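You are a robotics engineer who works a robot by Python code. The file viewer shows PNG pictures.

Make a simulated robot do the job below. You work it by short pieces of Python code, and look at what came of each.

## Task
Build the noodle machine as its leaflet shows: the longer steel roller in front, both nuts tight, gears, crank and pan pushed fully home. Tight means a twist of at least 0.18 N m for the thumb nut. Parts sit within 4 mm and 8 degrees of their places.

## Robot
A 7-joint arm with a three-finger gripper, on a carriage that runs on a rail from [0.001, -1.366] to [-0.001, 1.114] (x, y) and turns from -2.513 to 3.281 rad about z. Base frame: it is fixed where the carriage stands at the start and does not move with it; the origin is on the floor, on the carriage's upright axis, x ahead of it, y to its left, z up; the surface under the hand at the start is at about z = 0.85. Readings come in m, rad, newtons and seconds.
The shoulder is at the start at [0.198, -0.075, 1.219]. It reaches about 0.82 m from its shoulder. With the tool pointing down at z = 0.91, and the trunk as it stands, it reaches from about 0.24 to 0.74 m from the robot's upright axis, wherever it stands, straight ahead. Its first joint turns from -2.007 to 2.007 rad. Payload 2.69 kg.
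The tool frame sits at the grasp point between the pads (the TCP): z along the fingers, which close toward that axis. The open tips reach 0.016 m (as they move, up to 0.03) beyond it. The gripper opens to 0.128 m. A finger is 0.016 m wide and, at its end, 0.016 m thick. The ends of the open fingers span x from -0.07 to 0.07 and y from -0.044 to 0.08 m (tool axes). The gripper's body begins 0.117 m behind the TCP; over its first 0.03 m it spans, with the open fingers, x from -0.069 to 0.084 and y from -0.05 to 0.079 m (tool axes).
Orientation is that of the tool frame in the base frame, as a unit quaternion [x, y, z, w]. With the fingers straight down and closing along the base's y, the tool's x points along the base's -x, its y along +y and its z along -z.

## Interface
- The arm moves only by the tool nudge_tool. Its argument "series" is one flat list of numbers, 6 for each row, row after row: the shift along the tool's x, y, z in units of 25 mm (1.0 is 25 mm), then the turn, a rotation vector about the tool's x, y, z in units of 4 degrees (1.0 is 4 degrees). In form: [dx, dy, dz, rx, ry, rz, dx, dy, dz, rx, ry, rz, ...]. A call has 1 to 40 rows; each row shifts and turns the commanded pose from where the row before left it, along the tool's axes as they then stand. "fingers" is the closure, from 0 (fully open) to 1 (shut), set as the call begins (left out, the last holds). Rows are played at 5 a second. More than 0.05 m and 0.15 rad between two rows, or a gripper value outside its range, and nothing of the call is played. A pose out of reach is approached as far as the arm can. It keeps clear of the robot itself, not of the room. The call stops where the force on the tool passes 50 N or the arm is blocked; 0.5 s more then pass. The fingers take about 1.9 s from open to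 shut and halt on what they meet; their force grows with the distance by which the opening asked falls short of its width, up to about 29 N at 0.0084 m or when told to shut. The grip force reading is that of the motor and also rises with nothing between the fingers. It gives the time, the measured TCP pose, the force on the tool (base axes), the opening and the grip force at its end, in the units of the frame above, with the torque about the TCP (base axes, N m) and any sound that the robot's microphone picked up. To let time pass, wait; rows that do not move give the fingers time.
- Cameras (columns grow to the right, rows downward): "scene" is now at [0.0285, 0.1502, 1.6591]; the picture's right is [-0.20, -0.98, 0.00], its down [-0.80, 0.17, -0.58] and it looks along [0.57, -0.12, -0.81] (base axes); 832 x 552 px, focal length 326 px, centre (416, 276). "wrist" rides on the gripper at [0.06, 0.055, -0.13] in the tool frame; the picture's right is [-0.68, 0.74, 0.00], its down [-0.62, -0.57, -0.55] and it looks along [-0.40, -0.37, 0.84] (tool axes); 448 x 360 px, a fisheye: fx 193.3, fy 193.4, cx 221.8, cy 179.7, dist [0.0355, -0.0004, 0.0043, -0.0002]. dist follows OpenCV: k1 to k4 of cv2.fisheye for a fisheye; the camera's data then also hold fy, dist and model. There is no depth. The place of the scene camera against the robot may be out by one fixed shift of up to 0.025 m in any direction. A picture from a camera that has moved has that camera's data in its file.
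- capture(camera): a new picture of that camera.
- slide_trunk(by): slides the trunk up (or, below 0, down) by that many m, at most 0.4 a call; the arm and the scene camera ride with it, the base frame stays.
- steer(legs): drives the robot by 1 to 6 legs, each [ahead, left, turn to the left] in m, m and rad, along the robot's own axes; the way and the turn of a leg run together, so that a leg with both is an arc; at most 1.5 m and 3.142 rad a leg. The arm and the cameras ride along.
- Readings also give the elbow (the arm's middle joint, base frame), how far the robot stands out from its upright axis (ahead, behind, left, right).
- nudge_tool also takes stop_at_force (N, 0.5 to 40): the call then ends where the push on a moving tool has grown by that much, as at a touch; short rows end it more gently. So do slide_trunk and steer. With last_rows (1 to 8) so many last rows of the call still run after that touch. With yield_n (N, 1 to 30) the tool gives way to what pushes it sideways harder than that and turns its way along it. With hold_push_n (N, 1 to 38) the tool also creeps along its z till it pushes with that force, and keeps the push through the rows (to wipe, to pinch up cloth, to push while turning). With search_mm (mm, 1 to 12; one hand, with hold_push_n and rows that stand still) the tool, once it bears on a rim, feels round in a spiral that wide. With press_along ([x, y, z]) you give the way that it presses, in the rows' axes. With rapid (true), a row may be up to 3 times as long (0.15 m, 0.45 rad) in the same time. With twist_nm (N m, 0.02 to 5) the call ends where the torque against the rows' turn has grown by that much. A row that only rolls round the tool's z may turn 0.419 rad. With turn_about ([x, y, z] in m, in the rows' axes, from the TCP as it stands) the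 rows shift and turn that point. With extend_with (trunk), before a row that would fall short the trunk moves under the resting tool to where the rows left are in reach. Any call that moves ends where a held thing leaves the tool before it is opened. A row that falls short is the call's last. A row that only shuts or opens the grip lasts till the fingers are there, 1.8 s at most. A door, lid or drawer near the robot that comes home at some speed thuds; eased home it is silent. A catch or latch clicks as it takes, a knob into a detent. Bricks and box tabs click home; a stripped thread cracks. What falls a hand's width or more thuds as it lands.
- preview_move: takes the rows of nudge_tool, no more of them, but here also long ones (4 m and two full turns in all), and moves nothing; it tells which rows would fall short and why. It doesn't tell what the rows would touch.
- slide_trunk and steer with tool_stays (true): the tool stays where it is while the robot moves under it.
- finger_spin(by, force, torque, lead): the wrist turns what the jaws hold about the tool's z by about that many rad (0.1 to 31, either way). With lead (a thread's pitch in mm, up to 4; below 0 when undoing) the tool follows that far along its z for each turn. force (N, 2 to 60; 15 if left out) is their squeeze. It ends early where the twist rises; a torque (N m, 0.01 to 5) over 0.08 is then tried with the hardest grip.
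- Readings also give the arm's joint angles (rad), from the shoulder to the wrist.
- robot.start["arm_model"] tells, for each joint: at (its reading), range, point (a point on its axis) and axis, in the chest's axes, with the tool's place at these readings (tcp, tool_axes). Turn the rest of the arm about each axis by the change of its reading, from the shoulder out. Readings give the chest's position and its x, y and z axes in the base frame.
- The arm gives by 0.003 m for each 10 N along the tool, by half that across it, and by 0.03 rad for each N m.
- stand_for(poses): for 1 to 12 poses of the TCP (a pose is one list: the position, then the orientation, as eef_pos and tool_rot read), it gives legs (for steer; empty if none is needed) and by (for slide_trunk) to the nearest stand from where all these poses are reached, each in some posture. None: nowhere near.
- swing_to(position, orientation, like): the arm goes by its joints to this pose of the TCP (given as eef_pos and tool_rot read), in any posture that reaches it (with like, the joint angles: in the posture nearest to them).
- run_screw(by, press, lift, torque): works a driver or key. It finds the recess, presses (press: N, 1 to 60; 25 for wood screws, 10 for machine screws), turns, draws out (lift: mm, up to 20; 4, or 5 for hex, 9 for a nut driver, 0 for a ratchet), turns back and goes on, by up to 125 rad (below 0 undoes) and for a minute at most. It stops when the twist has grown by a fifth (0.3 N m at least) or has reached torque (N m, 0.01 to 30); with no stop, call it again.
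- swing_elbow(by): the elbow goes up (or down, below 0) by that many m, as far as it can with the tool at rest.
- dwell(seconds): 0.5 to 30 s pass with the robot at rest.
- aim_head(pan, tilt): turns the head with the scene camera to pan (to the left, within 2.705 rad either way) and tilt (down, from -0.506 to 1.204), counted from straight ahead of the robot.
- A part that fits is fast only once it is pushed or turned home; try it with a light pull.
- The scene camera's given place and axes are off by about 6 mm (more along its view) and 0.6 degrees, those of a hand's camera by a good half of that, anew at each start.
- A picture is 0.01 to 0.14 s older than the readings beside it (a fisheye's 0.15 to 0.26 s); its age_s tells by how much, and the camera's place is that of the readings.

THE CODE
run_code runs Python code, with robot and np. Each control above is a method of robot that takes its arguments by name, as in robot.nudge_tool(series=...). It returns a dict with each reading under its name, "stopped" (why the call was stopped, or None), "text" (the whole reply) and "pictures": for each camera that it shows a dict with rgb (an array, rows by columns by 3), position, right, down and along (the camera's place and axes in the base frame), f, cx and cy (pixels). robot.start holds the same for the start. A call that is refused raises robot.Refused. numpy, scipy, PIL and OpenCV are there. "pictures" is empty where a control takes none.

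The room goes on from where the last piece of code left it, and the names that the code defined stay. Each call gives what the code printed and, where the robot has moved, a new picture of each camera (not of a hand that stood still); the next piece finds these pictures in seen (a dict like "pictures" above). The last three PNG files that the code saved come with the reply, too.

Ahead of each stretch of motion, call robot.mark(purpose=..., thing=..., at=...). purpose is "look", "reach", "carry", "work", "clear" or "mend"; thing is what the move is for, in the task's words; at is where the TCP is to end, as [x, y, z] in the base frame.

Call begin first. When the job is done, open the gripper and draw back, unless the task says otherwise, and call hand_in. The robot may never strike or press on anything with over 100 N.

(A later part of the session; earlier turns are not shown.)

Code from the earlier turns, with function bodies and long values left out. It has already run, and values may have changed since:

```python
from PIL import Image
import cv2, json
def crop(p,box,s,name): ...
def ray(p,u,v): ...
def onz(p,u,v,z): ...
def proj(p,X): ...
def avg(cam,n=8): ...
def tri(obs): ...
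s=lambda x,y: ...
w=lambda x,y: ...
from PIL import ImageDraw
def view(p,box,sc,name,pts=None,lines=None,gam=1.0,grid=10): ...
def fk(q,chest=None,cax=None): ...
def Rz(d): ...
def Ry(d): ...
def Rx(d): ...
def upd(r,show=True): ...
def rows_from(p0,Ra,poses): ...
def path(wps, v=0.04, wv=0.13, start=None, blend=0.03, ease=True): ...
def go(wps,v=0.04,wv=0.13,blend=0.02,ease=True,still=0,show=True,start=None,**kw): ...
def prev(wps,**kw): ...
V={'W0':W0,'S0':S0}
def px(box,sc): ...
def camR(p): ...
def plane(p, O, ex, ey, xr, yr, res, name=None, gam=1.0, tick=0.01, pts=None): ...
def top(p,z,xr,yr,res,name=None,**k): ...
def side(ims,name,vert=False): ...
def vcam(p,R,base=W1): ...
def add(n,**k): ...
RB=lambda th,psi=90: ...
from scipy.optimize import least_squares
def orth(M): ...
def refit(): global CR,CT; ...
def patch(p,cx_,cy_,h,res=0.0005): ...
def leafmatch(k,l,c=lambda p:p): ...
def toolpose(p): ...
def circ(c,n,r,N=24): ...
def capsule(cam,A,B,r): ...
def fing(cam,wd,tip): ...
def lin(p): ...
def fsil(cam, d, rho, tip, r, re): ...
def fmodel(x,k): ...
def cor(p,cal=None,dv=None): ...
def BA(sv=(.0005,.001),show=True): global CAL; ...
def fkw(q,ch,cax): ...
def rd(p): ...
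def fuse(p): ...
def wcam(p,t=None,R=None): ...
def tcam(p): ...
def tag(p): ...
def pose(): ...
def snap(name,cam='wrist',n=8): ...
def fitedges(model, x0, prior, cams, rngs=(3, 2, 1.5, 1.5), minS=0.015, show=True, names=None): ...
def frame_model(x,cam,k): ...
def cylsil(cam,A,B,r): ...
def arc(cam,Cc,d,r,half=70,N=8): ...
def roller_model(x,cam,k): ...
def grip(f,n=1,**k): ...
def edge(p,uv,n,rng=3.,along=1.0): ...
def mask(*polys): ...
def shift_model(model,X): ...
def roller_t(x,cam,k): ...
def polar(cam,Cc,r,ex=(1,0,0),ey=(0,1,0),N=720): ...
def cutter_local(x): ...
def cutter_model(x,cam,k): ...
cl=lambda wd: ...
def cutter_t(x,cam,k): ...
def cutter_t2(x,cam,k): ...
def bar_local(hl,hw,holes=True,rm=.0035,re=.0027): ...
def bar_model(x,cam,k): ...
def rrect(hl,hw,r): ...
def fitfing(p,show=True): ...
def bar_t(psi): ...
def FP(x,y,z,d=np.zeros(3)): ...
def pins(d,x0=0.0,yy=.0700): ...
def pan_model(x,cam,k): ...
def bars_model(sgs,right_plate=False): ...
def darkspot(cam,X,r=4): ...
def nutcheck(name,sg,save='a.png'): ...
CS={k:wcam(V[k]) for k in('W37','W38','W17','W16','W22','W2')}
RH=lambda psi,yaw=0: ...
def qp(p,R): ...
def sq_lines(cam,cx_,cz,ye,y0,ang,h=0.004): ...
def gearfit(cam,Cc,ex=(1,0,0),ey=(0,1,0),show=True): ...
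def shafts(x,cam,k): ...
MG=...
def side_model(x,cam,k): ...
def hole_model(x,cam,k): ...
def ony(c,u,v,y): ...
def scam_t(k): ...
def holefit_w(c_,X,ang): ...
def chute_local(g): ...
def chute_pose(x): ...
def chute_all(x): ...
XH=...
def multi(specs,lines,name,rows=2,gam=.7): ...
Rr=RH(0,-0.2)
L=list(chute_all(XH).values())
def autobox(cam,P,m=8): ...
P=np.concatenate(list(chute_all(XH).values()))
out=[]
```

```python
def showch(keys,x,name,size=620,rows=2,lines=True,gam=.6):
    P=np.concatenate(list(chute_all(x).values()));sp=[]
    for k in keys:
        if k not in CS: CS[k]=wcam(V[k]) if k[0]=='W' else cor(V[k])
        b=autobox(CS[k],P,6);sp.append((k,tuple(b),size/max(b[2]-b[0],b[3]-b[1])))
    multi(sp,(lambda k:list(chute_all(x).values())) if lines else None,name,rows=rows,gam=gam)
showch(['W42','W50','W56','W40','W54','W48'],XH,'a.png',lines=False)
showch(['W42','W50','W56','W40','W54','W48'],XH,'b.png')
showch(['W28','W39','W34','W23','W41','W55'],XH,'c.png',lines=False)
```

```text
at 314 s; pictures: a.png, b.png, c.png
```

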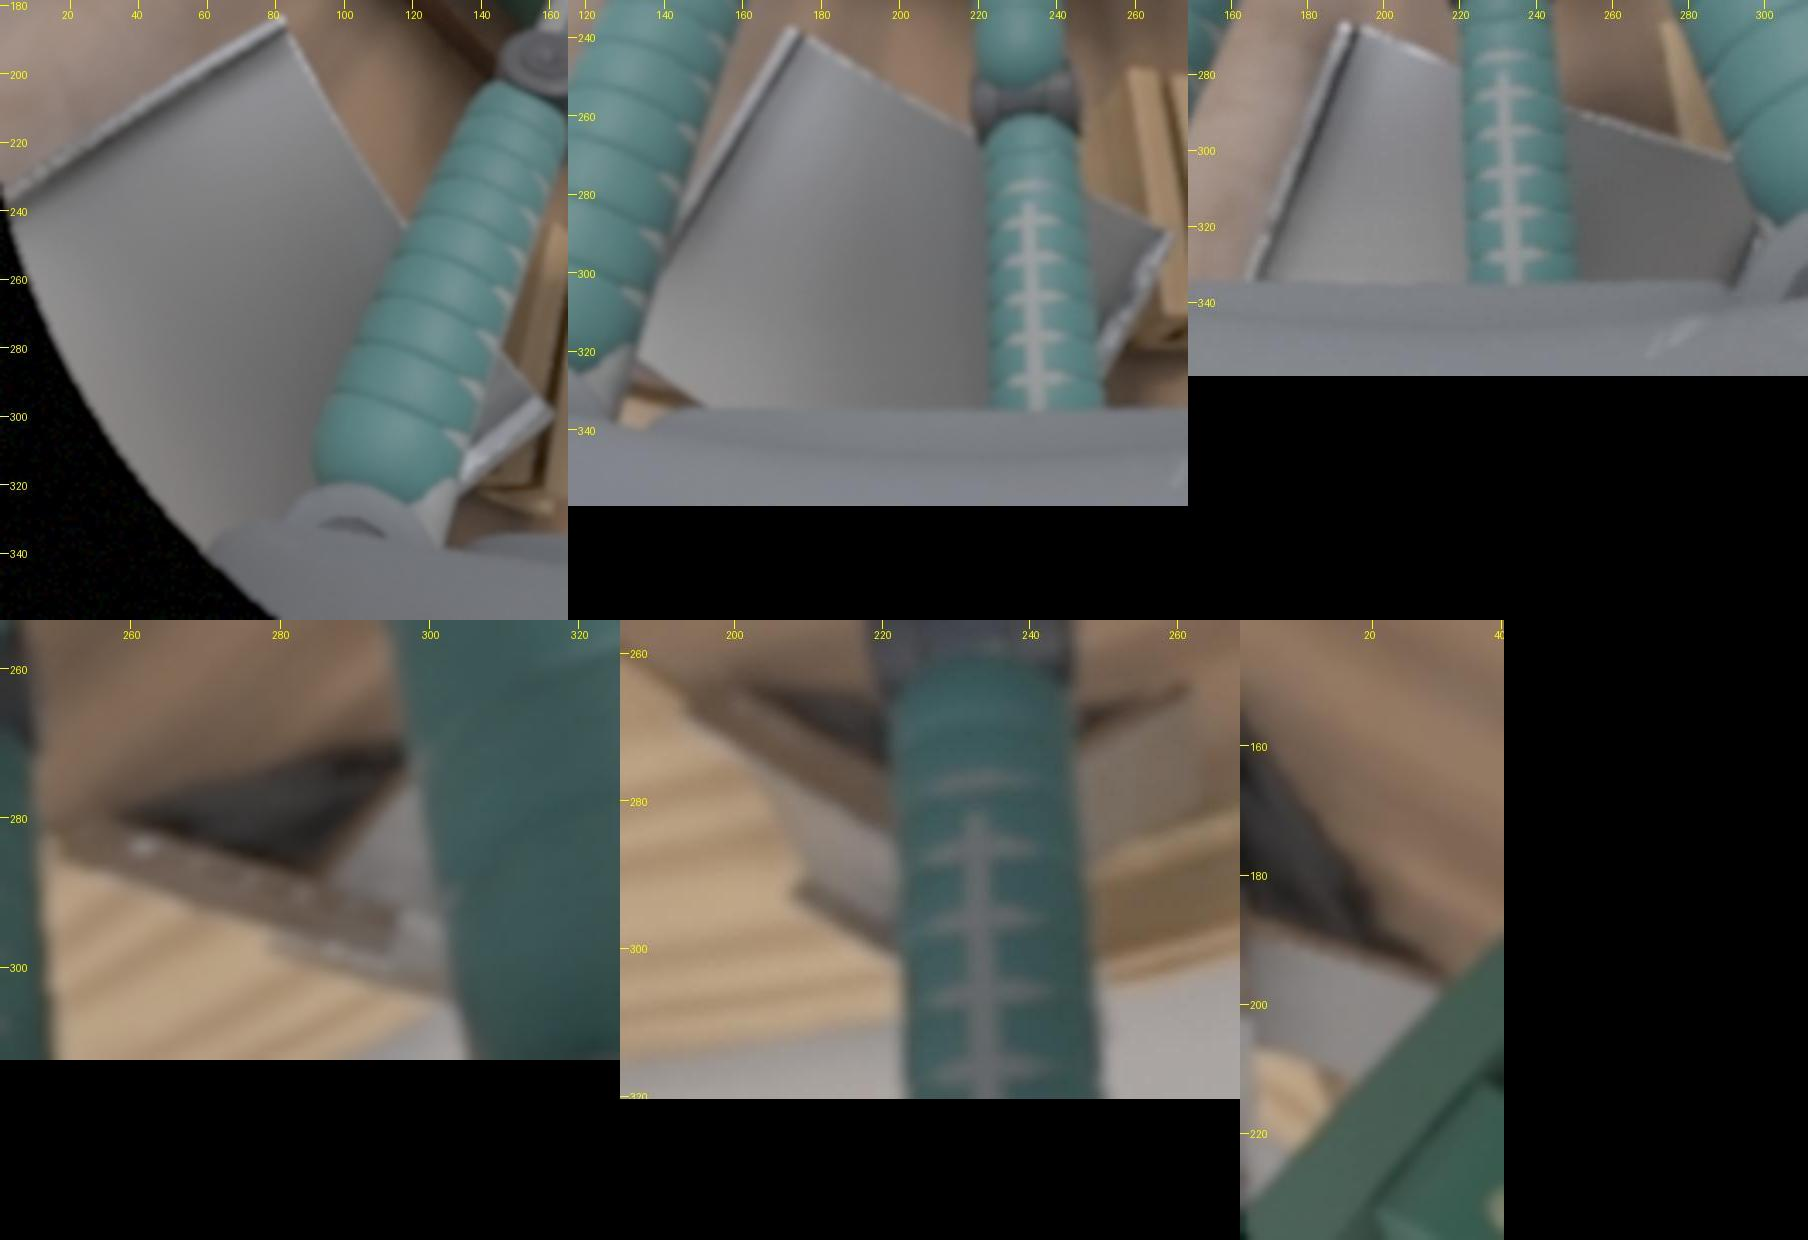

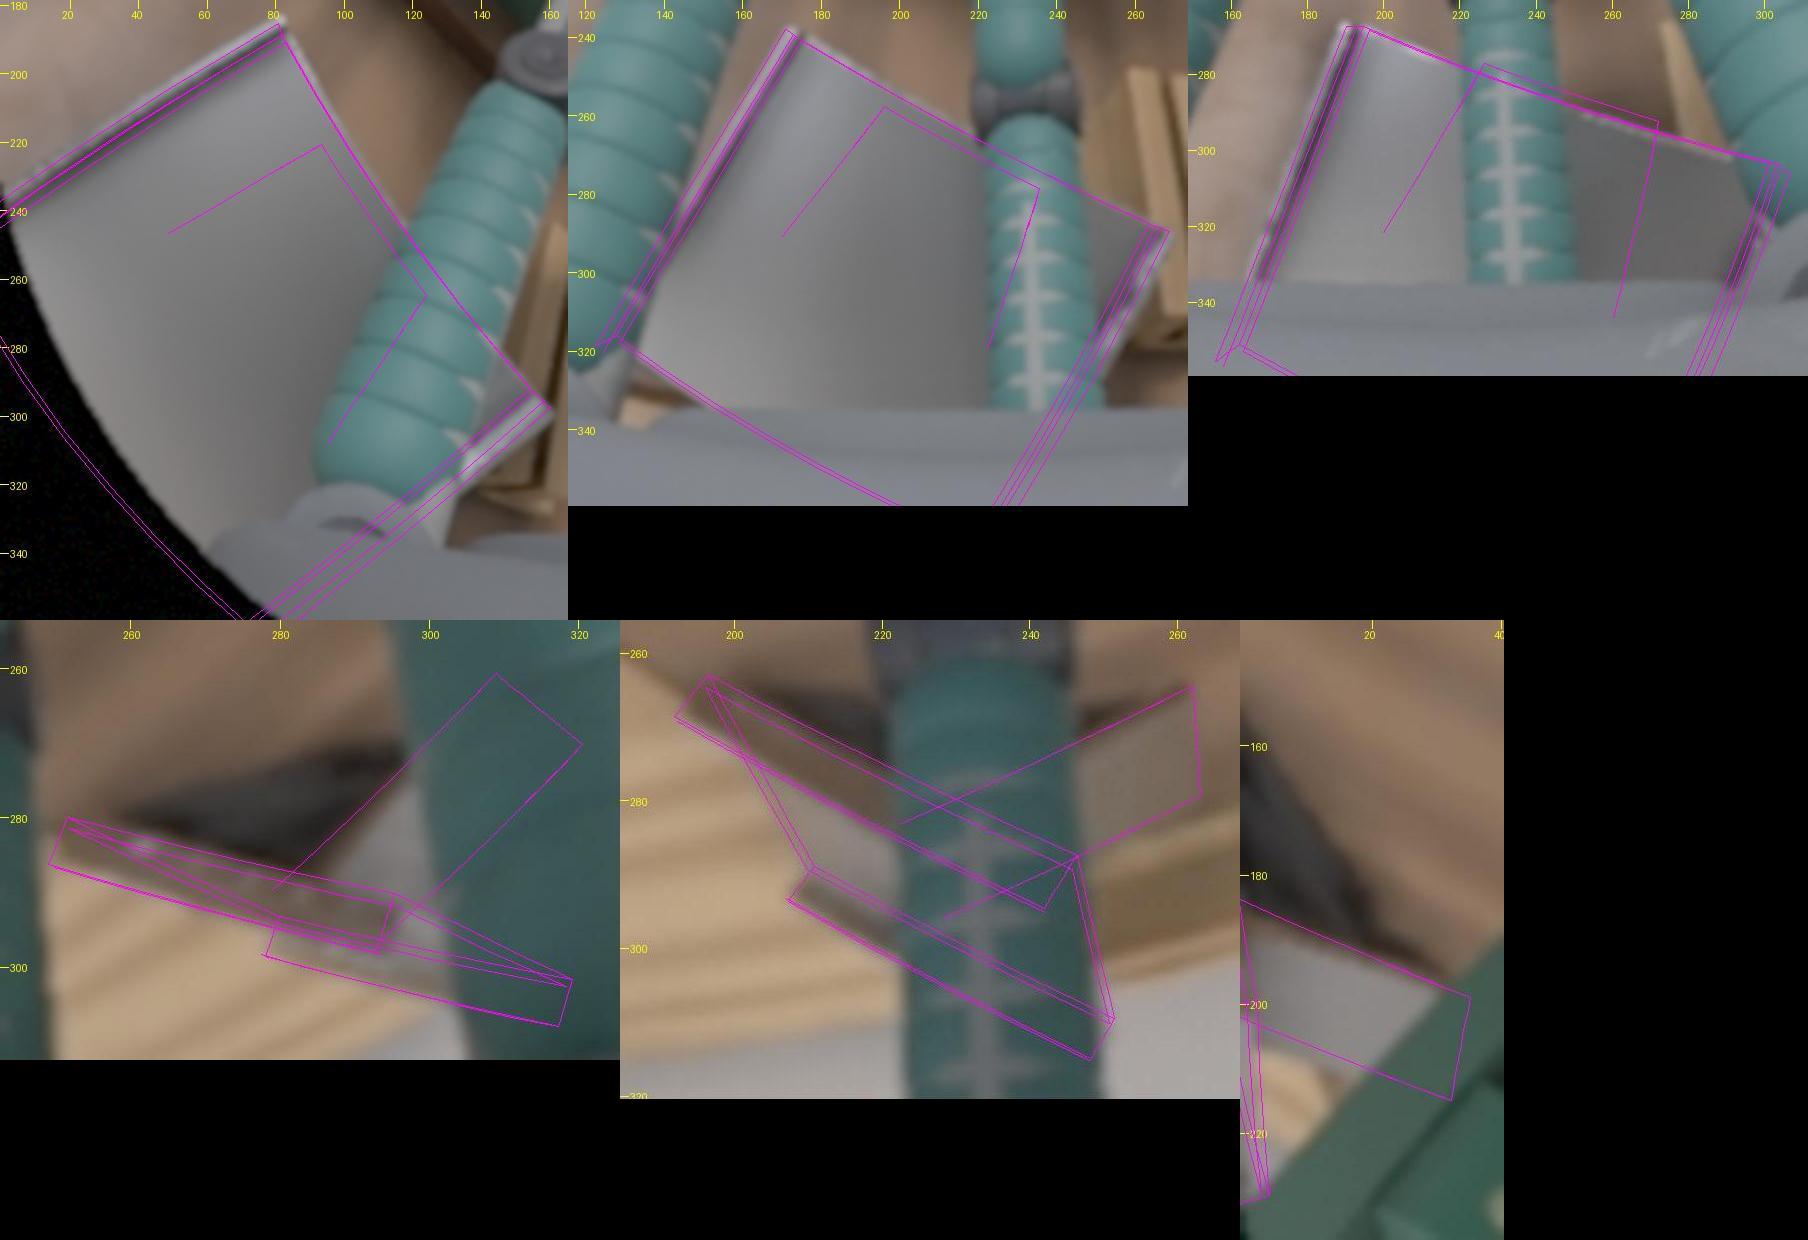

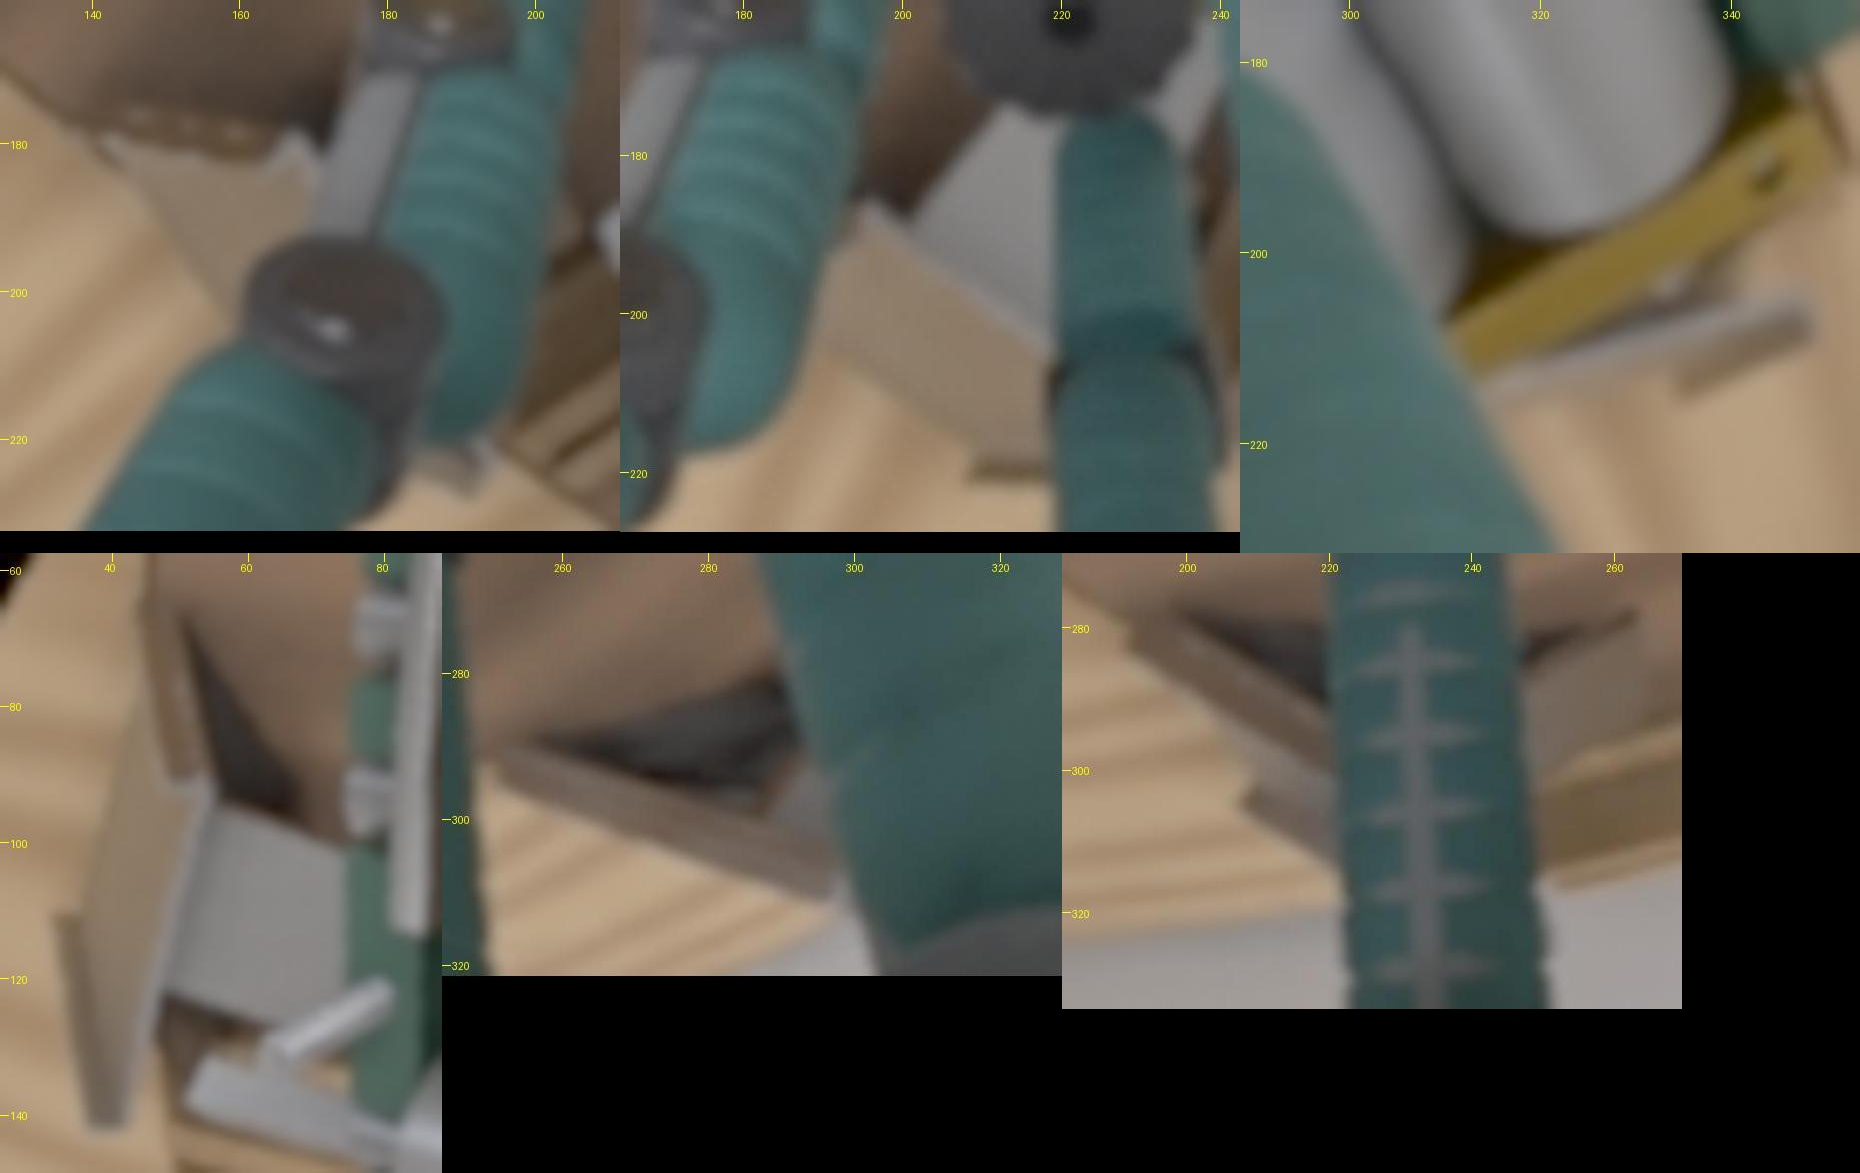

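```python
def ch_boxes(x):
    t,M=chute_pose(x);L,hw,lh,th,ts,tn,al,tw=x[6:14];tt=x[14] if len(x)>14 else .003;lt=x[15] if len(x)>15 else th
    td=np.array([np.sin(al),0,np.cos(al)]);ln=(-th-tn)/np.cos(al);A=np.c_[[np.cos(al),0,-np.sin(al)],[0,1,0],td]
    B=[((L/2,0,-th/2),np.eye(3),(L/2,hw,th/2)),((L/2,hw-lt/2,lh/2),np.eye(3),(L/2,lt/2,lh/2)),((L/2,-hw+lt/2,lh/2),np.eye(3),(L/2,lt/2,lh/2)),(np.array([ts,0,tn])+td*ln/2,A,(tt/2,tw,ln/2))]
    return [(M@np.array(c)+t,M@A_,np.array(h)) for c,A_,h in B]
def rayhit(o,D,B):
    best=np.full(len(D),np.inf)
    for c,A,h in B:
        oo=(o-c)@A;dd=D@A;dd=np.where(np.abs(dd)<1e-12,1e-12,dd)
        t1=(-h-oo)/dd;t2=(h-oo)/dd;tn=np.minimum(t1,t2).max(1);tf=np.maximum(t1,t2).min(1)
        best=np.where((tn<tf)&(tn>0),np.minimum(best,tn),best)
    return best
def box_samples(B,step=.005):
    S=[]
    for i,(c,A,h) in enumerate(B):
        for a in range(3):
            if h[a]<.004: continue
            n=max(1,int(2*h[a]/step)-1);us=(np.arange(n)+1)/(n+1)*2-1
            o=[j for j in range(3) if j!=a]
            for s1 in(1,-1):
                for s2 in(1,-1):
                    for u in us:
                        e=np.zeros(3);e[a]=u;e[o[0]]=s1;e[o[1]]=s2;S.append((i,a,*e))
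    return np.array(S)
def spts(B,S):
    i=S[:,0].astype(int);C=np.array([b[0] for b in B])[i];A=np.array([b[1] for b in B])[i];H=np.array([b[2] for b in B])[i]
    return C+np.einsum('nij,nj->ni',A,S[:,2:]*H),A[np.arange(len(S)),:,S[:,1].astype(int)]
def silh(B,S,cam,occ=(),gap=.02):
    P,T=spts(B,S);o=np.array(cam['position']);D=P-o;d=np.linalg.norm(D,axis=1);D/=d[:,None]
    N=np.cross(D,T);N/=np.linalg.norm(N,axis=1)[:,None]
    h=[rayhit(o,(P+s*N*1e-4-o)/d[:,None],B) for s in(1,-1)]
    ok=np.maximum(h[0],h[1])>d+gap
    if len(occ):
        for s in(-1,0,1): ok&=rayhit(o,(P+s*N*d[:,None]*.012-o)/d[:,None],occ)>d
    return ok
def automask(cam):
    rgb=cam['rgb'].astype(float);m=((rgb[...,1]>rgb[...,0]*1.18)&(rgb[...,1]>25)).astype(np.uint8)
    if rgb.shape[1]==448:
        m=cv2.morphologyEx(m,cv2.MORPH_CLOSE,np.ones((25,5),np.uint8));m|=MG
    return cv2.dilate(m,np.ones((7,7),np.uint8))
def fitboxes(fb,x0,prior,cams,names,occ=(),rngs=(2.5,2,1.5,1.5),minS=.012,shift=.7,extra=None,step=.005,gap=.02,sel=None):
    n=len(x0);K=list(cams);x=np.r_[x0,np.zeros(2*len(K))];xx0=x.copy();pr=np.r_[prior,np.full(2*len(K),shift)];S=box_samples(fb(x0),step)
    for rg in rngs:
        B=fb(x[:n]);M={}
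        for j,k in enumerate(K):
            cam=cams[k];s=S[silh(B,S,cam,occ,gap)]
            if sel is not None: s=s[sel(k,s)]
            P,T=spts(B,s);uv=proj(cam,P);t=proj(cam,P+T*1e-4)-uv;t/=np.linalg.norm(t,axis=1)[:,None];nn=np.c_[-t[:,1],t[:,0]];uv=uv+x[n+2*j:n+2*j+2]
            e=np.array([edge(cam,u,n_,rg) for u,n_ in zip(uv,nn)]);w=np.clip(e[:,1]/minS-.5,0,1);g=w>0
            M[k]=(s[g],(uv+nn*e[:,:1])[g],nn[g],w[g])
        def res(x):
            B=fb(x[:n]);r=[((proj(cams[k],spts(B,M[k][0])[0])+x[n+2*j:n+2*j+2]-M[k][1])*M[k][2]).sum(1)*M[k][3]/.5 for j,k in enumerate(K) if len(M[k][0])]
            return np.concatenate(r+[(x-xx0)/pr]+([extra(x[:n])] if extra else []))
        o=least_squares(res,x,loss='soft_l1',x_scale=pr);x=o.x
    sd=np.sqrt(np.diag(np.linalg.inv(o.jac.T@o.jac)))
    print(' '.join('%s=%.1f(%.1f)'%(a,v*1e3,s_*1e3) for a,v,s_ in zip(names,x,sd)),'med',round(np.median(np.abs(o.fun))*.5,2))
    print({k:(len(M[k][0]),np.round(x[n+2*j:n+2*j+2],1).tolist()) for j,k in enumerate(K)})
    fitboxes.M=M;fitboxes.sh={k:x[n+2*j:n+2*j+2] for j,k in enumerate(K)}
    return x[:n]
def box_lines(B):
    L=[]
    for c,A,h in B:
        for a in range(3):
            o=[j for j in range(3) if j!=a]
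            for s1 in(1,-1):
                for s2 in(1,-1):
                    e=np.zeros((2,3));e[:,a]=(-1,1);e[:,o[0]]=s1;e[:,o[1]]=s2;L.append(c+(e*h)@A.T)
    return L
keys=['W0','W1','W2','W7','W16','W17','W22','W23','W37','W38','W40','W41','W42','W43','W48','W50','W54','W55','W56','W58','W60','W27','W28','W39','W35','S42','S60','S0','S48']
cams={}
for k in keys:
    c=wcam(V[k]) if k[0]=='W' else cor(V[k]);c['mask']=automask(c);cams[k]=c;CS[k]=c
occ=[(np.array([.685,-.1,.935]),np.eye(3),np.array([.105,.08,.075]))]
def ontable(x):
    B=ch_boxes(x);lo=lambda b:b[0][2]-np.abs(b[1][2,[0,2]])@b[2][[0,2]]
    return np.array([(lo(B[0])-lo(B[3]))/.0002,(lo(B[0])-.850)/.002])
nm='x y z yaw pitch roll L hw lh th ts tn al tw tt lt'.split()
XH2=fitboxes(ch_boxes,np.r_[XH,.003,.003],[.005]*3+[.05,.05,.002,.004,.003,.002,.0007,.005,.005,.08,.002,.0005,.0003],cams,nm,occ,extra=ontable)
print(np.degrees(XH2[[3,4,5,12]]))
```

```text
Traceback (most recent call last):
  File "code86", line 72, in <module>
    c=wcam(V[k]) if k[0]=='W' else cor(V[k]);c['mask']=automask(c);cams[k]=c;CS[k]=c
                                                       ~~~~~~~~^^^
  File "code86", line 39, in automask
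    m=cv2.morphologyEx(m,cv2.MORPH_CLOSE,np.ones((25,5),np.uint8));m|=MG
                                                                   ^^^^^
ValueError: setting an array element with a sequence. The requested array has an inhomogeneous shape after 1 dimensions. The detected shape was (4,) + inhomogeneous part.
at 314 s; pictures: none, as the robot has not moved
```

```python
print(MG)
MGm=mask(MG)
def automask(cam):
    rgb=cam['rgb'].astype(float);m=((rgb[...,1]>rgb[...,0]*1.18)&(rgb[...,1]>25)).astype(np.uint8)
    if rgb.shape[1]==448:
        m=cv2.morphologyEx(m,cv2.MORPH_CLOSE,np.ones((25,5),np.uint8));m|=MGm
    return cv2.dilate(m,np.ones((7,7),np.uint8))
cams={}
for k in keys:
    c=wcam(V[k]) if k[0]=='W' else cor(V[k]);c['mask']=automask(c);cams[k]=c;CS[k]=c
occ=[(np.array([.685,-.1,.935]),np.eye(3),np.array([.105,.08,.075]))]
def ontable(x):
    B=ch_boxes(x);lo=lambda b:b[0][2]-np.abs(b[1][2,[0,2]])@b[2][[0,2]]
    return np.array([(lo(B[0])-lo(B[3]))/.0002,(lo(B[0])-.850)/.002])
nm='x y z yaw pitch roll L hw lh th ts tn al tw tt lt'.split()
XH2=fitboxes(ch_boxes,np.r_[XH,.003,.003],[.005]*3+[.05,.05,.002,.004,.003,.002,.0007,.005,.005,.08,.002,.0005,.0003],cams,nm,occ,extra=ontable)
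print(np.degrees(XH2[[3,4,5,12]]))
```

```text
[[(190, 136), (165, 152), (140, 190), (85, 360), (135, 360), (192, 215), (203, 150)], [(215, 168), (215, 360), (256, 360), (240, 168)], [(240, 126), (232, 136), (238, 200), (265, 210), (290, 360), (370, 360), (305, 180), (272, 135), (252, 126)], [(196, 140), (212, 131), (235, 131), (245, 170), (225, 188), (195, 175)]]
Traceback (most recent call last):
  File "code87", line 2, in <module>
    MGm=mask(MG)
  File "code21", line 11, in mask
    for q in polys: cv2.fillPoly(m,[np.array(q,np.int32)],1)
                                    ~~~~~~~~^^^^^^^^^^^^
ValueError: setting an array element with a sequence. The requested array has an inhomogeneous shape after 1 dimensions. The detected shape was (4,) + inhomogeneous part.
at 314 s; pictures: none, as the robot has not moved
```

```python
MGm=mask([(55,360),(62,330),(85,330),(92,316),(135,316),(140,332),(290,332),(300,310),(360,310),(400,340),(400,360)])
def automask(cam):
    rgb=cam['rgb'].astype(float);m=((rgb[...,1]>rgb[...,0]*1.18)&(rgb[...,1]>25)).astype(np.uint8)
    m=cv2.morphologyEx(m,cv2.MORPH_OPEN,np.ones((3,3),np.uint8))
    if rgb.shape[1]==448:
        m=cv2.morphologyEx(m,cv2.MORPH_CLOSE,np.ones((27,11),np.uint8));m|=MGm
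    return cv2.dilate(m,np.ones((7,7),np.uint8))
cams={}
for k in keys:
    c=wcam(V[k]) if k[0]=='W' else cor(V[k]);c['mask']=automask(c);cams[k]=c;CS[k]=c
occ=[(np.array([.685,-.1,.935]),np.eye(3),np.array([.105,.08,.075]))]
def ontable(x):
    B=ch_boxes(x);lo=lambda b:b[0][2]-np.abs(b[1][2,[0,2]])@b[2][[0,2]]
    return np.array([(lo(B[0])-lo(B[3]))/.0002,(lo(B[0])-.850)/.002])
nm='x y z yaw pitch roll L hw lh th ts tn al tw tt lt'.split()
XH2=fitboxes(ch_boxes,np.r_[XH,.003,.003],[.005]*3+[.05,.05,.002,.004,.003,.002,.0007,.005,.005,.08,.002,.0005,.0003],cams,nm,occ,extra=ontable)
print(np.degrees(XH2[[3,4,5,12]]))
```

```text
x=730.6(0.3) y=-321.3(0.3) z=912.2(0.4) yaw=-1971.2(1.6) pitch=624.7(1.9) roll=5.7(1.9) L=102.4(0.2) hw=54.0(0.2) lh=8.7(0.2) th=3.8(0.2) ts=9.2(0.3) tn=-67.6(0.3) al=439.3(9.4) tw=30.4(0.2) tt=0.9(0.5) lt=0.1(0.2) med 0.22
{'W0': (105, [0.2, -0.1]), 'W1': (64, [0.7, 1.1]), 'W2': (114, [0.7, 0.2]), 'W7': (30, [0.4, -1.2]), 'W16': (123, [1.2, -0.2]), 'W17': (128, [0.5, -0.2]), 'W22': (123, [0.4, -0.0]), 'W23': (115, [-0.3, -0.6]), 'W37': (114, [-1.1, 0.4]), 'W38': (102, [-0.4, -0.2]), 'W40': (90, [0.9, 0.1]), 'W41': (75, [0.4, 0.8]), 'W42': (48, [1.1, -0.1]), 'W43': (25, [-1.1, 0.8]), 'W48': (11, [-0.0, 0.1]), 'W50': (48, [2.6, 0.4]), 'W54': (62, [0.8, 0.8]), 'W55': (61, [0.9, 1.0]), 'W56': (28, [0.4, 0.9]), 'W58': (17, [-0.6, 0.3]), 'W60': (45, [2.1, 1.3]), 'W27': (65, [-0.3, -0.5]), 'W28': (65, [0.4, -0.1]), 'W39': (39, [0.3, -0.2]), 'W35': (7, [5.6, 0.9]), 'S42': (95, [-0.6, -0.2]), 'S60': (83, [-0.7, -0.0]), 'S0': (123, [-0.5, 0.2]), 'S48': (95, [-0.7, -0.2])}
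[-112.9394   35.7947    0.3267   25.1703]
at 314 s; pictures: none, as the robot has not moved
```

```python
def showfit(keys,B,name,size=620,rows=2,gam=.6,pts=True):
    ims=[];S=box_samples(B,.001)
    for k in keys:
        c=CS[k];P,_=spts(B,S);b=autobox(c,P,6);sc=size/max(b[2]-b[0],b[3]-b[1])
        view(c,tuple(b),sc,'t.jpg',gam=gam,grid=20);im=Image.open('t.jpg').copy();d=ImageDraw.Draw(im);d.text((20,30),k,fill=(255,255,255))
        o=np.array(c['position']);D=P-o;dd=np.linalg.norm(D,axis=1);vis=rayhit(o,D/dd[:,None],B)>dd-2e-4
        for u,v in proj(c,P[vis])+fitboxes.sh.get(k,0):
            x,y=(u+.5-b[0])*sc,(v+.5-b[1])*sc;d.point([(x,y),(x+1,y),(x,y+1)],fill=(255,0,255))
        if pts and k in fitboxes.M:
            for u,v in fitboxes.M[k][1]:
                x,y=(u+.5-b[0])*sc,(v+.5-b[1])*sc;d.ellipse([x-1.5,y-1.5,x+1.5,y+1.5],fill=(0,255,0))
        ims.append(im)
    n=(len(ims)+rows-1)//rows;rs=[]
    for i in range(rows): side(ims[i*n:(i+1)*n],'t1.jpg');rs.append(Image.open('t1.jpg').copy())
    side(rs,name,True)
B=ch_boxes(XH2)
showfit(['W40','W41','W54','W55','S42','W48'],B,'a.png');showfit(['W17','W23','W37','W60','W50','S0'],B,'b.png')
```

```text
at 314 s; pictures: a.png, b.png
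```

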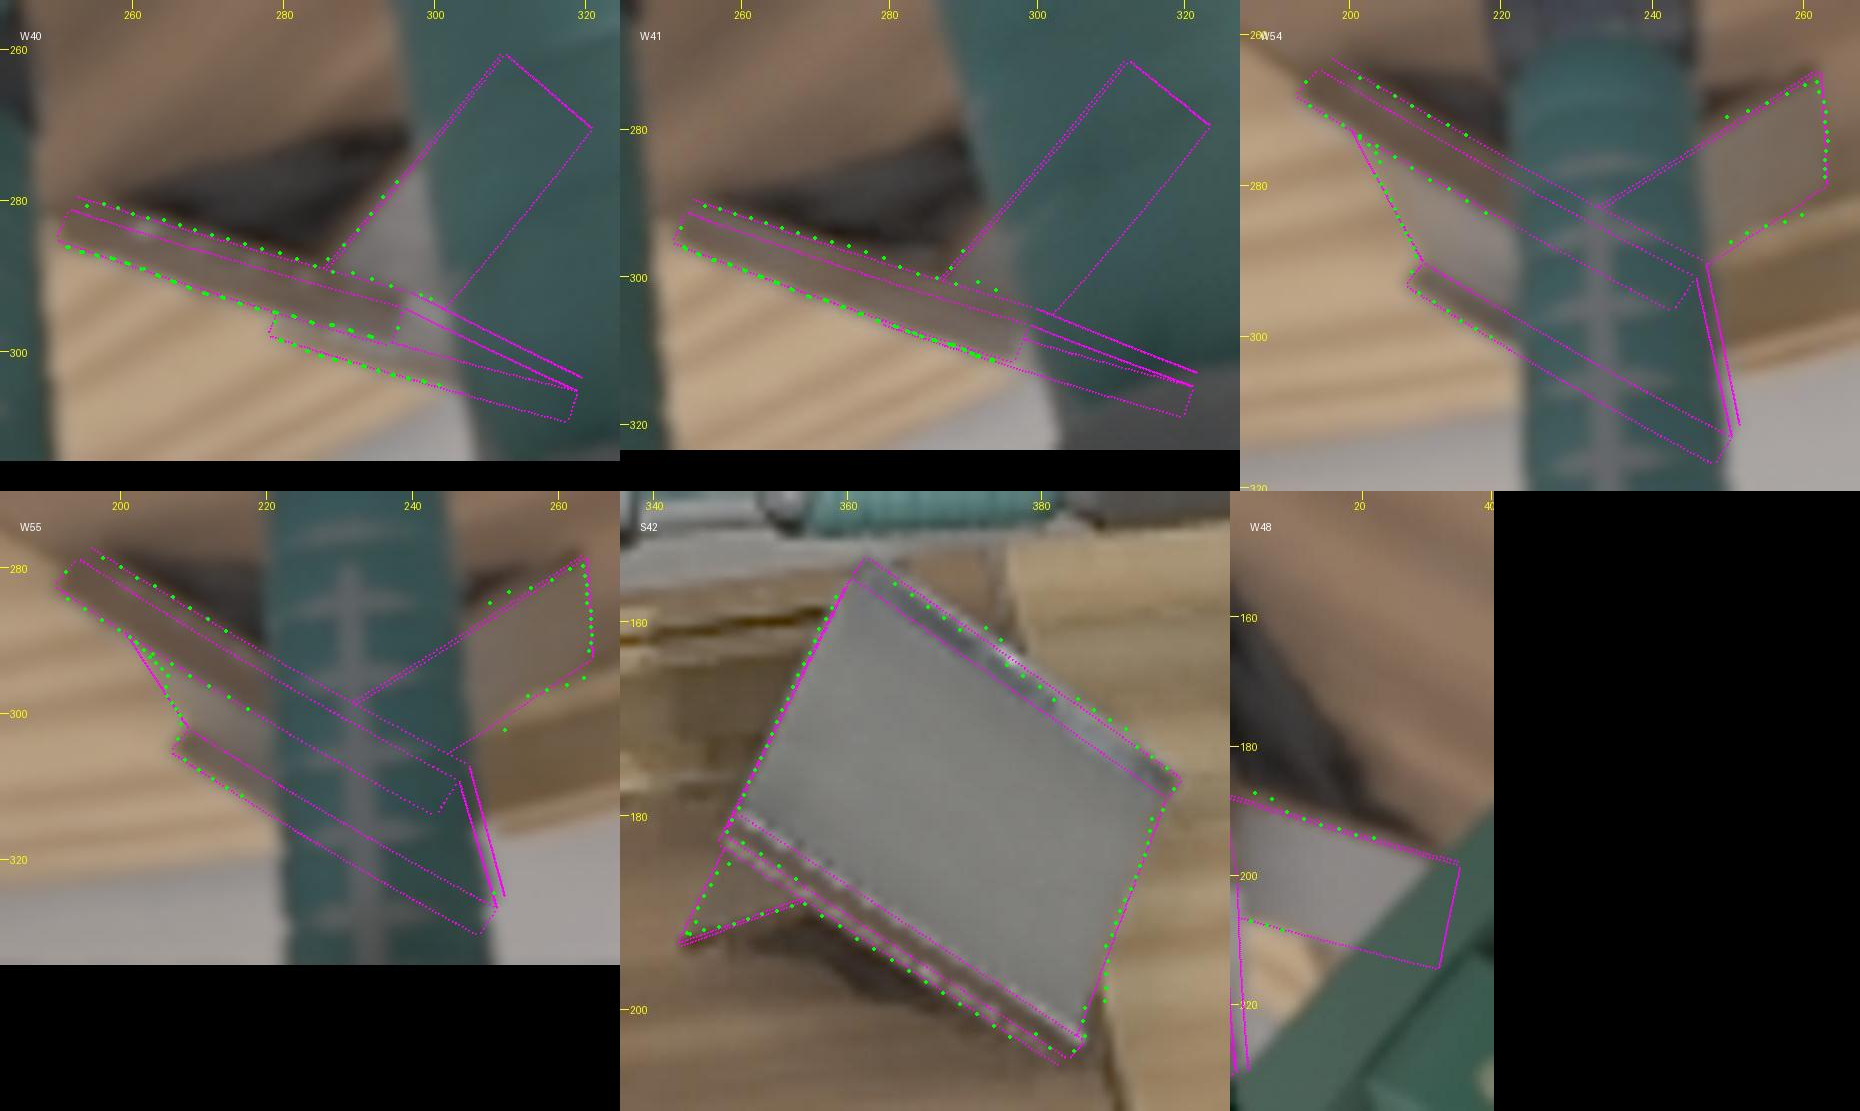

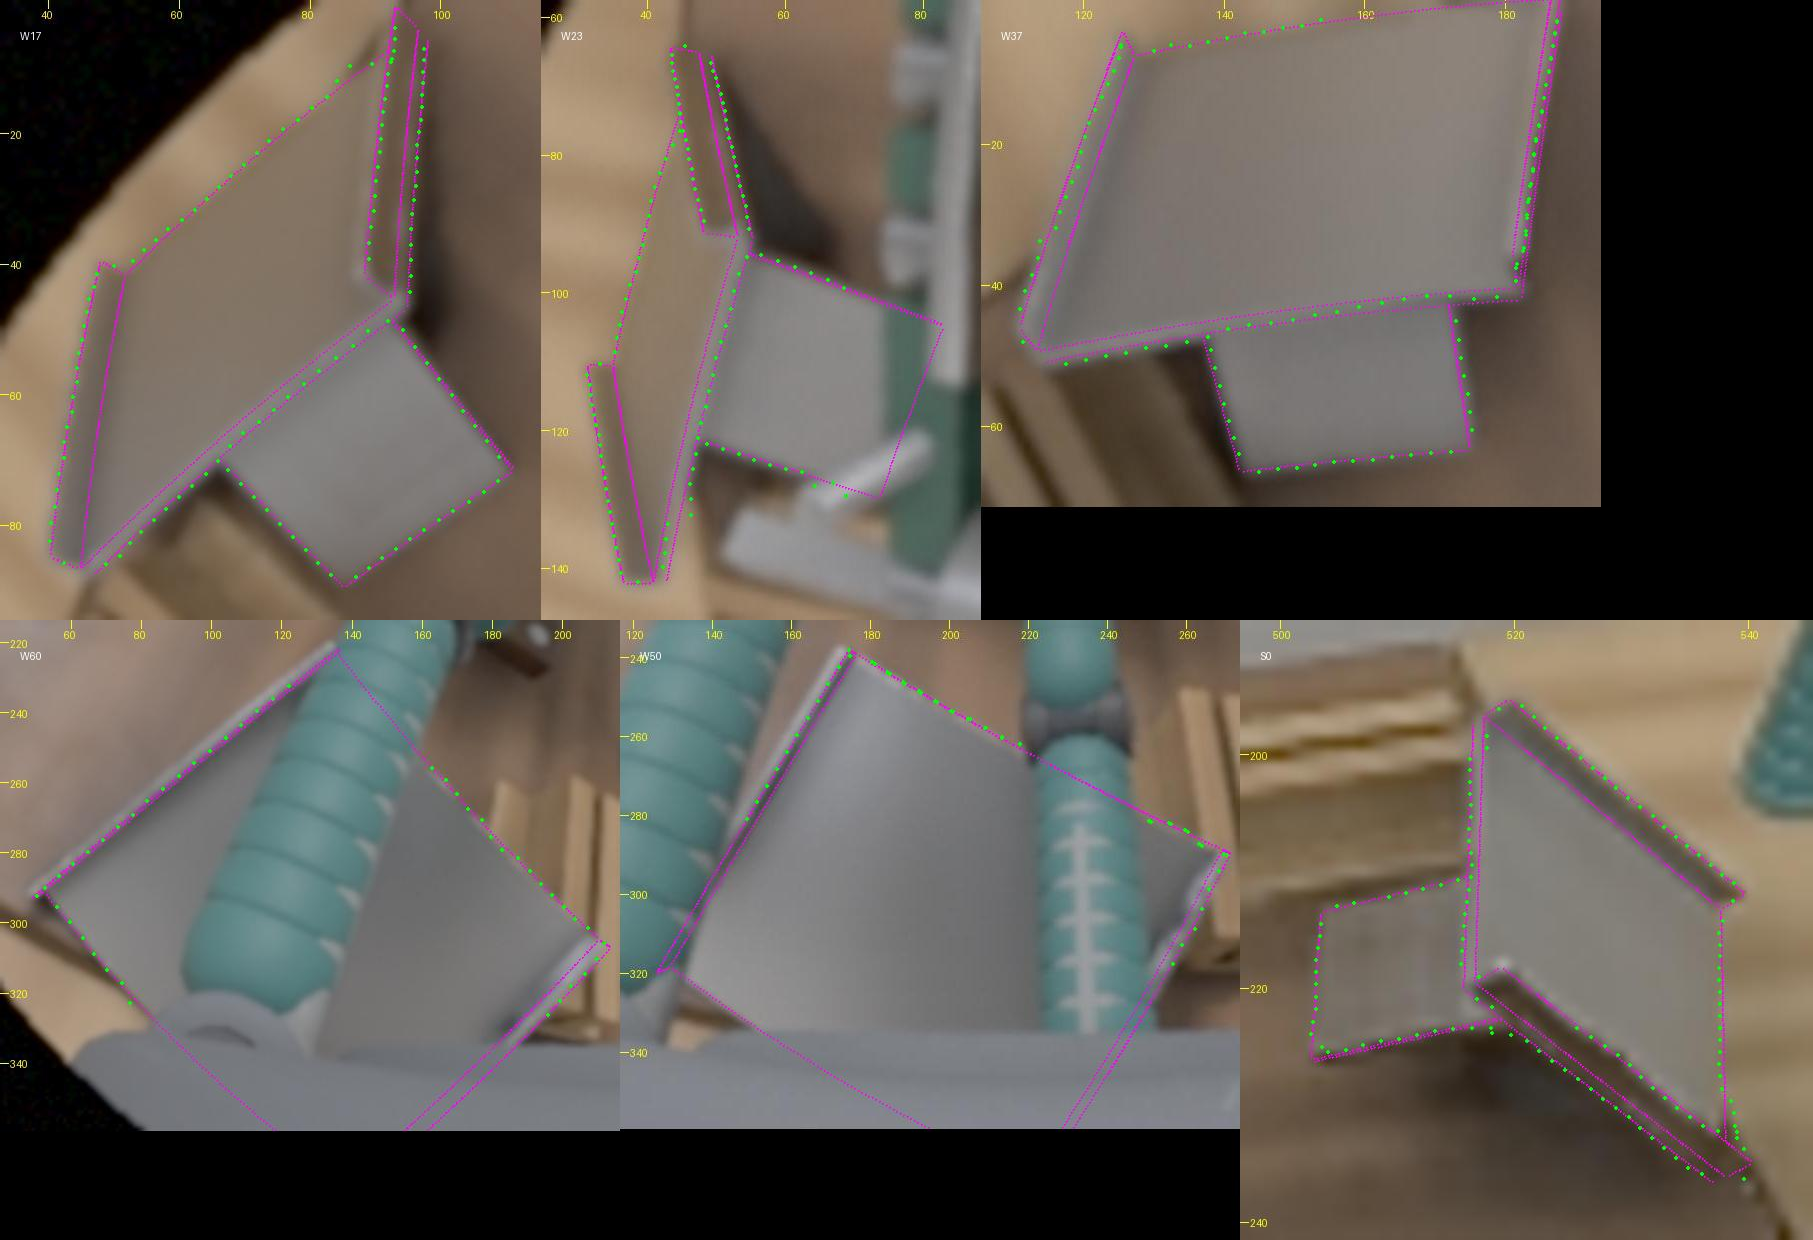

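```python
from scipy.ndimage import map_coordinates
def prof(c,x,s0,s1,n,ys):
    t,M=chute_pose(x);out=[]
    for y in ys:
        P=np.c_[np.linspace(s0,s1,20),np.full(20,y),np.full(20,n)]@M.T+t;uv=proj(c,P)
        out.append([map_coordinates(c['rgb'][...,i].astype(float),[uv[:,1],uv[:,0]],order=3).mean() for i in range(3)])
    return np.array(out)
ys=np.arange(-.062,-.046,.0005)
for k in['W60','W50']:
    pr=prof(CS[k],XH2,.01,.05,.009,ys);print(k);print(np.c_[ys*1e3,pr.mean(1),100*pr[:,0]/pr[:,2]].round(1).T)
ys=np.arange(.046,.062,.0005)
for k in['W60','W50']:
    pr=prof(CS[k],XH2,.004,.025,.009,ys);print(k);print(np.c_[ys*1e3,pr.mean(1),100*pr[:,0]/pr[:,2]].round(1).T)
```

```text
W60
[[-62.  -61.5 -61.  -60.5 -60.  -59.5 -59.  -58.5 -58.  -57.5 -57.  -56.5
  -56.  -55.5 -55.  -54.5 -54.  -53.5 -53.  -52.5 -52.  -51.5 -51.  -50.5
  -50.  -49.5 -49.  -48.5 -48.  -47.5 -47.  -46.5]
 [ 70.5  70.7  71.   71.2  71.5  71.8  72.   72.3  72.6  72.8  72.8  73.
   74.1  77.7  84.9  93.9 100.4 100.6  94.5  84.   71.3  58.4  48.1  42.4
   41.2  42.5  44.6  46.8  49.3  52.1  54.7  57.3]
 [154.8 155.2 155.8 156.6 156.9 157.1 157.5 157.8 158.3 158.3 157.1 153.6
  146.5 135.6 123.5 113.2 106.  101.7  99.5  98.6  98.6  99.1  99.5  99.7
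   99.5  98.5  97.5  96.6  95.3  94.   92.8  91.6]]
W50
[[-62.  -61.5 -61.  -60.5 -60.  -59.5 -59.  -58.5 -58.  -57.5 -57.  -56.5
  -56.  -55.5 -55.  -54.5 -54.  -53.5 -53.  -52.5 -52.  -51.5 -51.  -50.5
  -50.  -49.5 -49.  -48.5 -48.  -47.5 -47.  -46.5]
 [ 57.4  58.1  58.9  59.9  61.   62.   62.9  64.1  65.4  66.8  68.3  69.8
   71.6  74.2  78.9  86.1  94.7 102.2 105.6 103.   94.1  80.5  64.6  50.3
   42.1  42.4  49.   57.4  64.5  69.3  72.2  74. ]
 [ 90.8  95.4  99.9 104.4 108.8 112.9 116.7 120.4 123.6 126.3 128.2 128.9
  128.  124.8 119.6 113.5 108.  103.6 100.5  98.4  97.1  96.3  95.7  94.9
   93.9  93.2  93.2  93.2  93.2  93.1  93.   92.9]]
W60
[[ 46.   46.5  47.   47.5  48.   48.5  49.   49.5  50.   50.5  51.   51.5
   52.   52.5  53.   53.5  54.   54.5  55.   55.5  56.   56.5  57.   57.5
   58.   58.5  59.   59.5  60.   60.5  61.   61.5]
 [ 65.6  64.1  63.7  65.   68.4  73.4  78.9  83.6  86.7  88.5  89.5  90.9
   93.4  97.1 101.3 104.2 104.2 101.1  95.8  89.5  82.9  76.3  70.5  66.4
   63.9  62.6  62.1  62.   62.   62.1  62.2  62.4]
 [100.1  99.5  98.5  97.2  95.9  94.6  93.6  92.7  91.7  91.   90.5  90.4
   90.6  91.1  92.   93.8  96.5 100.2 105.4 112.8 123.  136.1 151.6 168.
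  183.  194.2 200.5 203.4 205.  205.4 204.7 204.2]]
W50
[[ 46.   46.5  47.   47.5  48.   48.5  49.   49.5  50.   50.5  51.   51.5
   52.   52.5  53.   53.5  54.   54.5  55.   55.5  56.   56.5  57.   57.5
   58.   58.5  59.   59.5  60.   60.5  61.   61.5]
 [ 54.9  53.7  52.4  51.1  49.8  48.4  47.1  46.1  45.9  47.2  50.5  55.
   60.   65.3  71.1  77.4  82.8  85.3  84.   79.7  74.3  69.6  65.6  62.2
   59.4  57.7  57.5  58.1  59.   59.9  61.   62. ]
 [ 96.8  97.5  98.3  99.1  99.5  99.4  99.3  98.8  97.4  95.3  93.6  92.3
   91.2  90.6  90.7  91.4  92.7  94.7  97.7 102.5 109.7 119.8 132.8 148.3
  165.4 181.5 193.5 200.8 204.6 205.9 205.9 205.4]]
at 314 s; pictures: none, as the robot has not moved
```

```python
def chroma(c):
    c=dict(c);r=c['rgb'].astype(np.float32);ch=(r[...,0]-r[...,2])/255.
    c['lin']=np.stack([ch*1.5,ch*1.5,r.mean(2)/255*.15],-1);return c
for k in['W42','W43','W50','W56','W58','W60']: cams[k]=chroma(CS[k])
cams.pop('W35',None)
x0=XH2.copy();x0[[7,8,9,14,15]]=.055,.0105,.003,.003,.003;x0[6]=.101;x0[12]=np.radians(29);x0[2]=.911
XH3=fitboxes(ch_boxes,x0,[.005]*3+[.05,.05,.002,.004,.0005,.002,.00002,.005,.005,.08,.002,.00002,.00002],cams,nm,occ,extra=ontable,rngs=(2,1.5,1.5,1.5))
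print(np.degrees(XH3[[3,4,5,12]]))
B=ch_boxes(XH3)
showfit(['W40','W41','W54','W55','S42','W48'],B,'a.png');showfit(['W17','W23','W37','W60','W50','S0'],B,'b.png')
```

```text
x=730.8(0.3) y=-321.8(0.3) z=912.7(0.4) yaw=-1976.4(1.4) pitch=618.9(1.5) roll=5.0(1.4) L=102.4(0.2) hw=55.0(0.1) lh=8.3(0.1) th=3.0(0.0) ts=9.8(0.2) tn=-67.0(0.3) al=442.0(8.8) tw=29.9(0.1) tt=3.0(0.0) lt=3.0(0.0) med 0.22
{'W0': (101, [0.4, -0.4]), 'W1': (64, [1.2, 1.1]), 'W2': (114, [1.2, 0.2]), 'W7': (31, [1.0, -0.5]), 'W16': (112, [1.6, 0.3]), 'W17': (122, [1.0, 0.3]), 'W22': (122, [1.0, 0.1]), 'W23': (114, [0.4, -0.4]), 'W37': (95, [-0.6, 1.0]), 'W38': (87, [-0.0, 0.4]), 'W40': (60, [1.5, -0.3]), 'W41': (75, [0.8, 0.5]), 'W42': (46, [-0.4, -1.9]), 'W43': (22, [-0.2, 1.1]), 'W48': (9, [-0.1, 0.3]), 'W50': (46, [1.0, -0.1]), 'W54': (63, [1.3, 0.4]), 'W55': (62, [1.5, 0.7]), 'W56': (31, [-1.6, 0.2]), 'W58': (16, [-0.0, 1.0]), 'W60': (47, [0.5, -0.0]), 'W27': (62, [0.0, -1.0]), 'W28': (64, [0.6, -0.7]), 'W39': (38, [0.6, -0.8]), 'S42': (94, [-0.9, 0.0]), 'S60': (83, [-0.9, 0.2]), 'S0': (109, [-0.8, 0.3]), 'S48': (92, [-1.0, 0.1])}
[-113.2412   35.4629    0.2857   25.3232]
at 314 s; pictures: a.png, b.png
```

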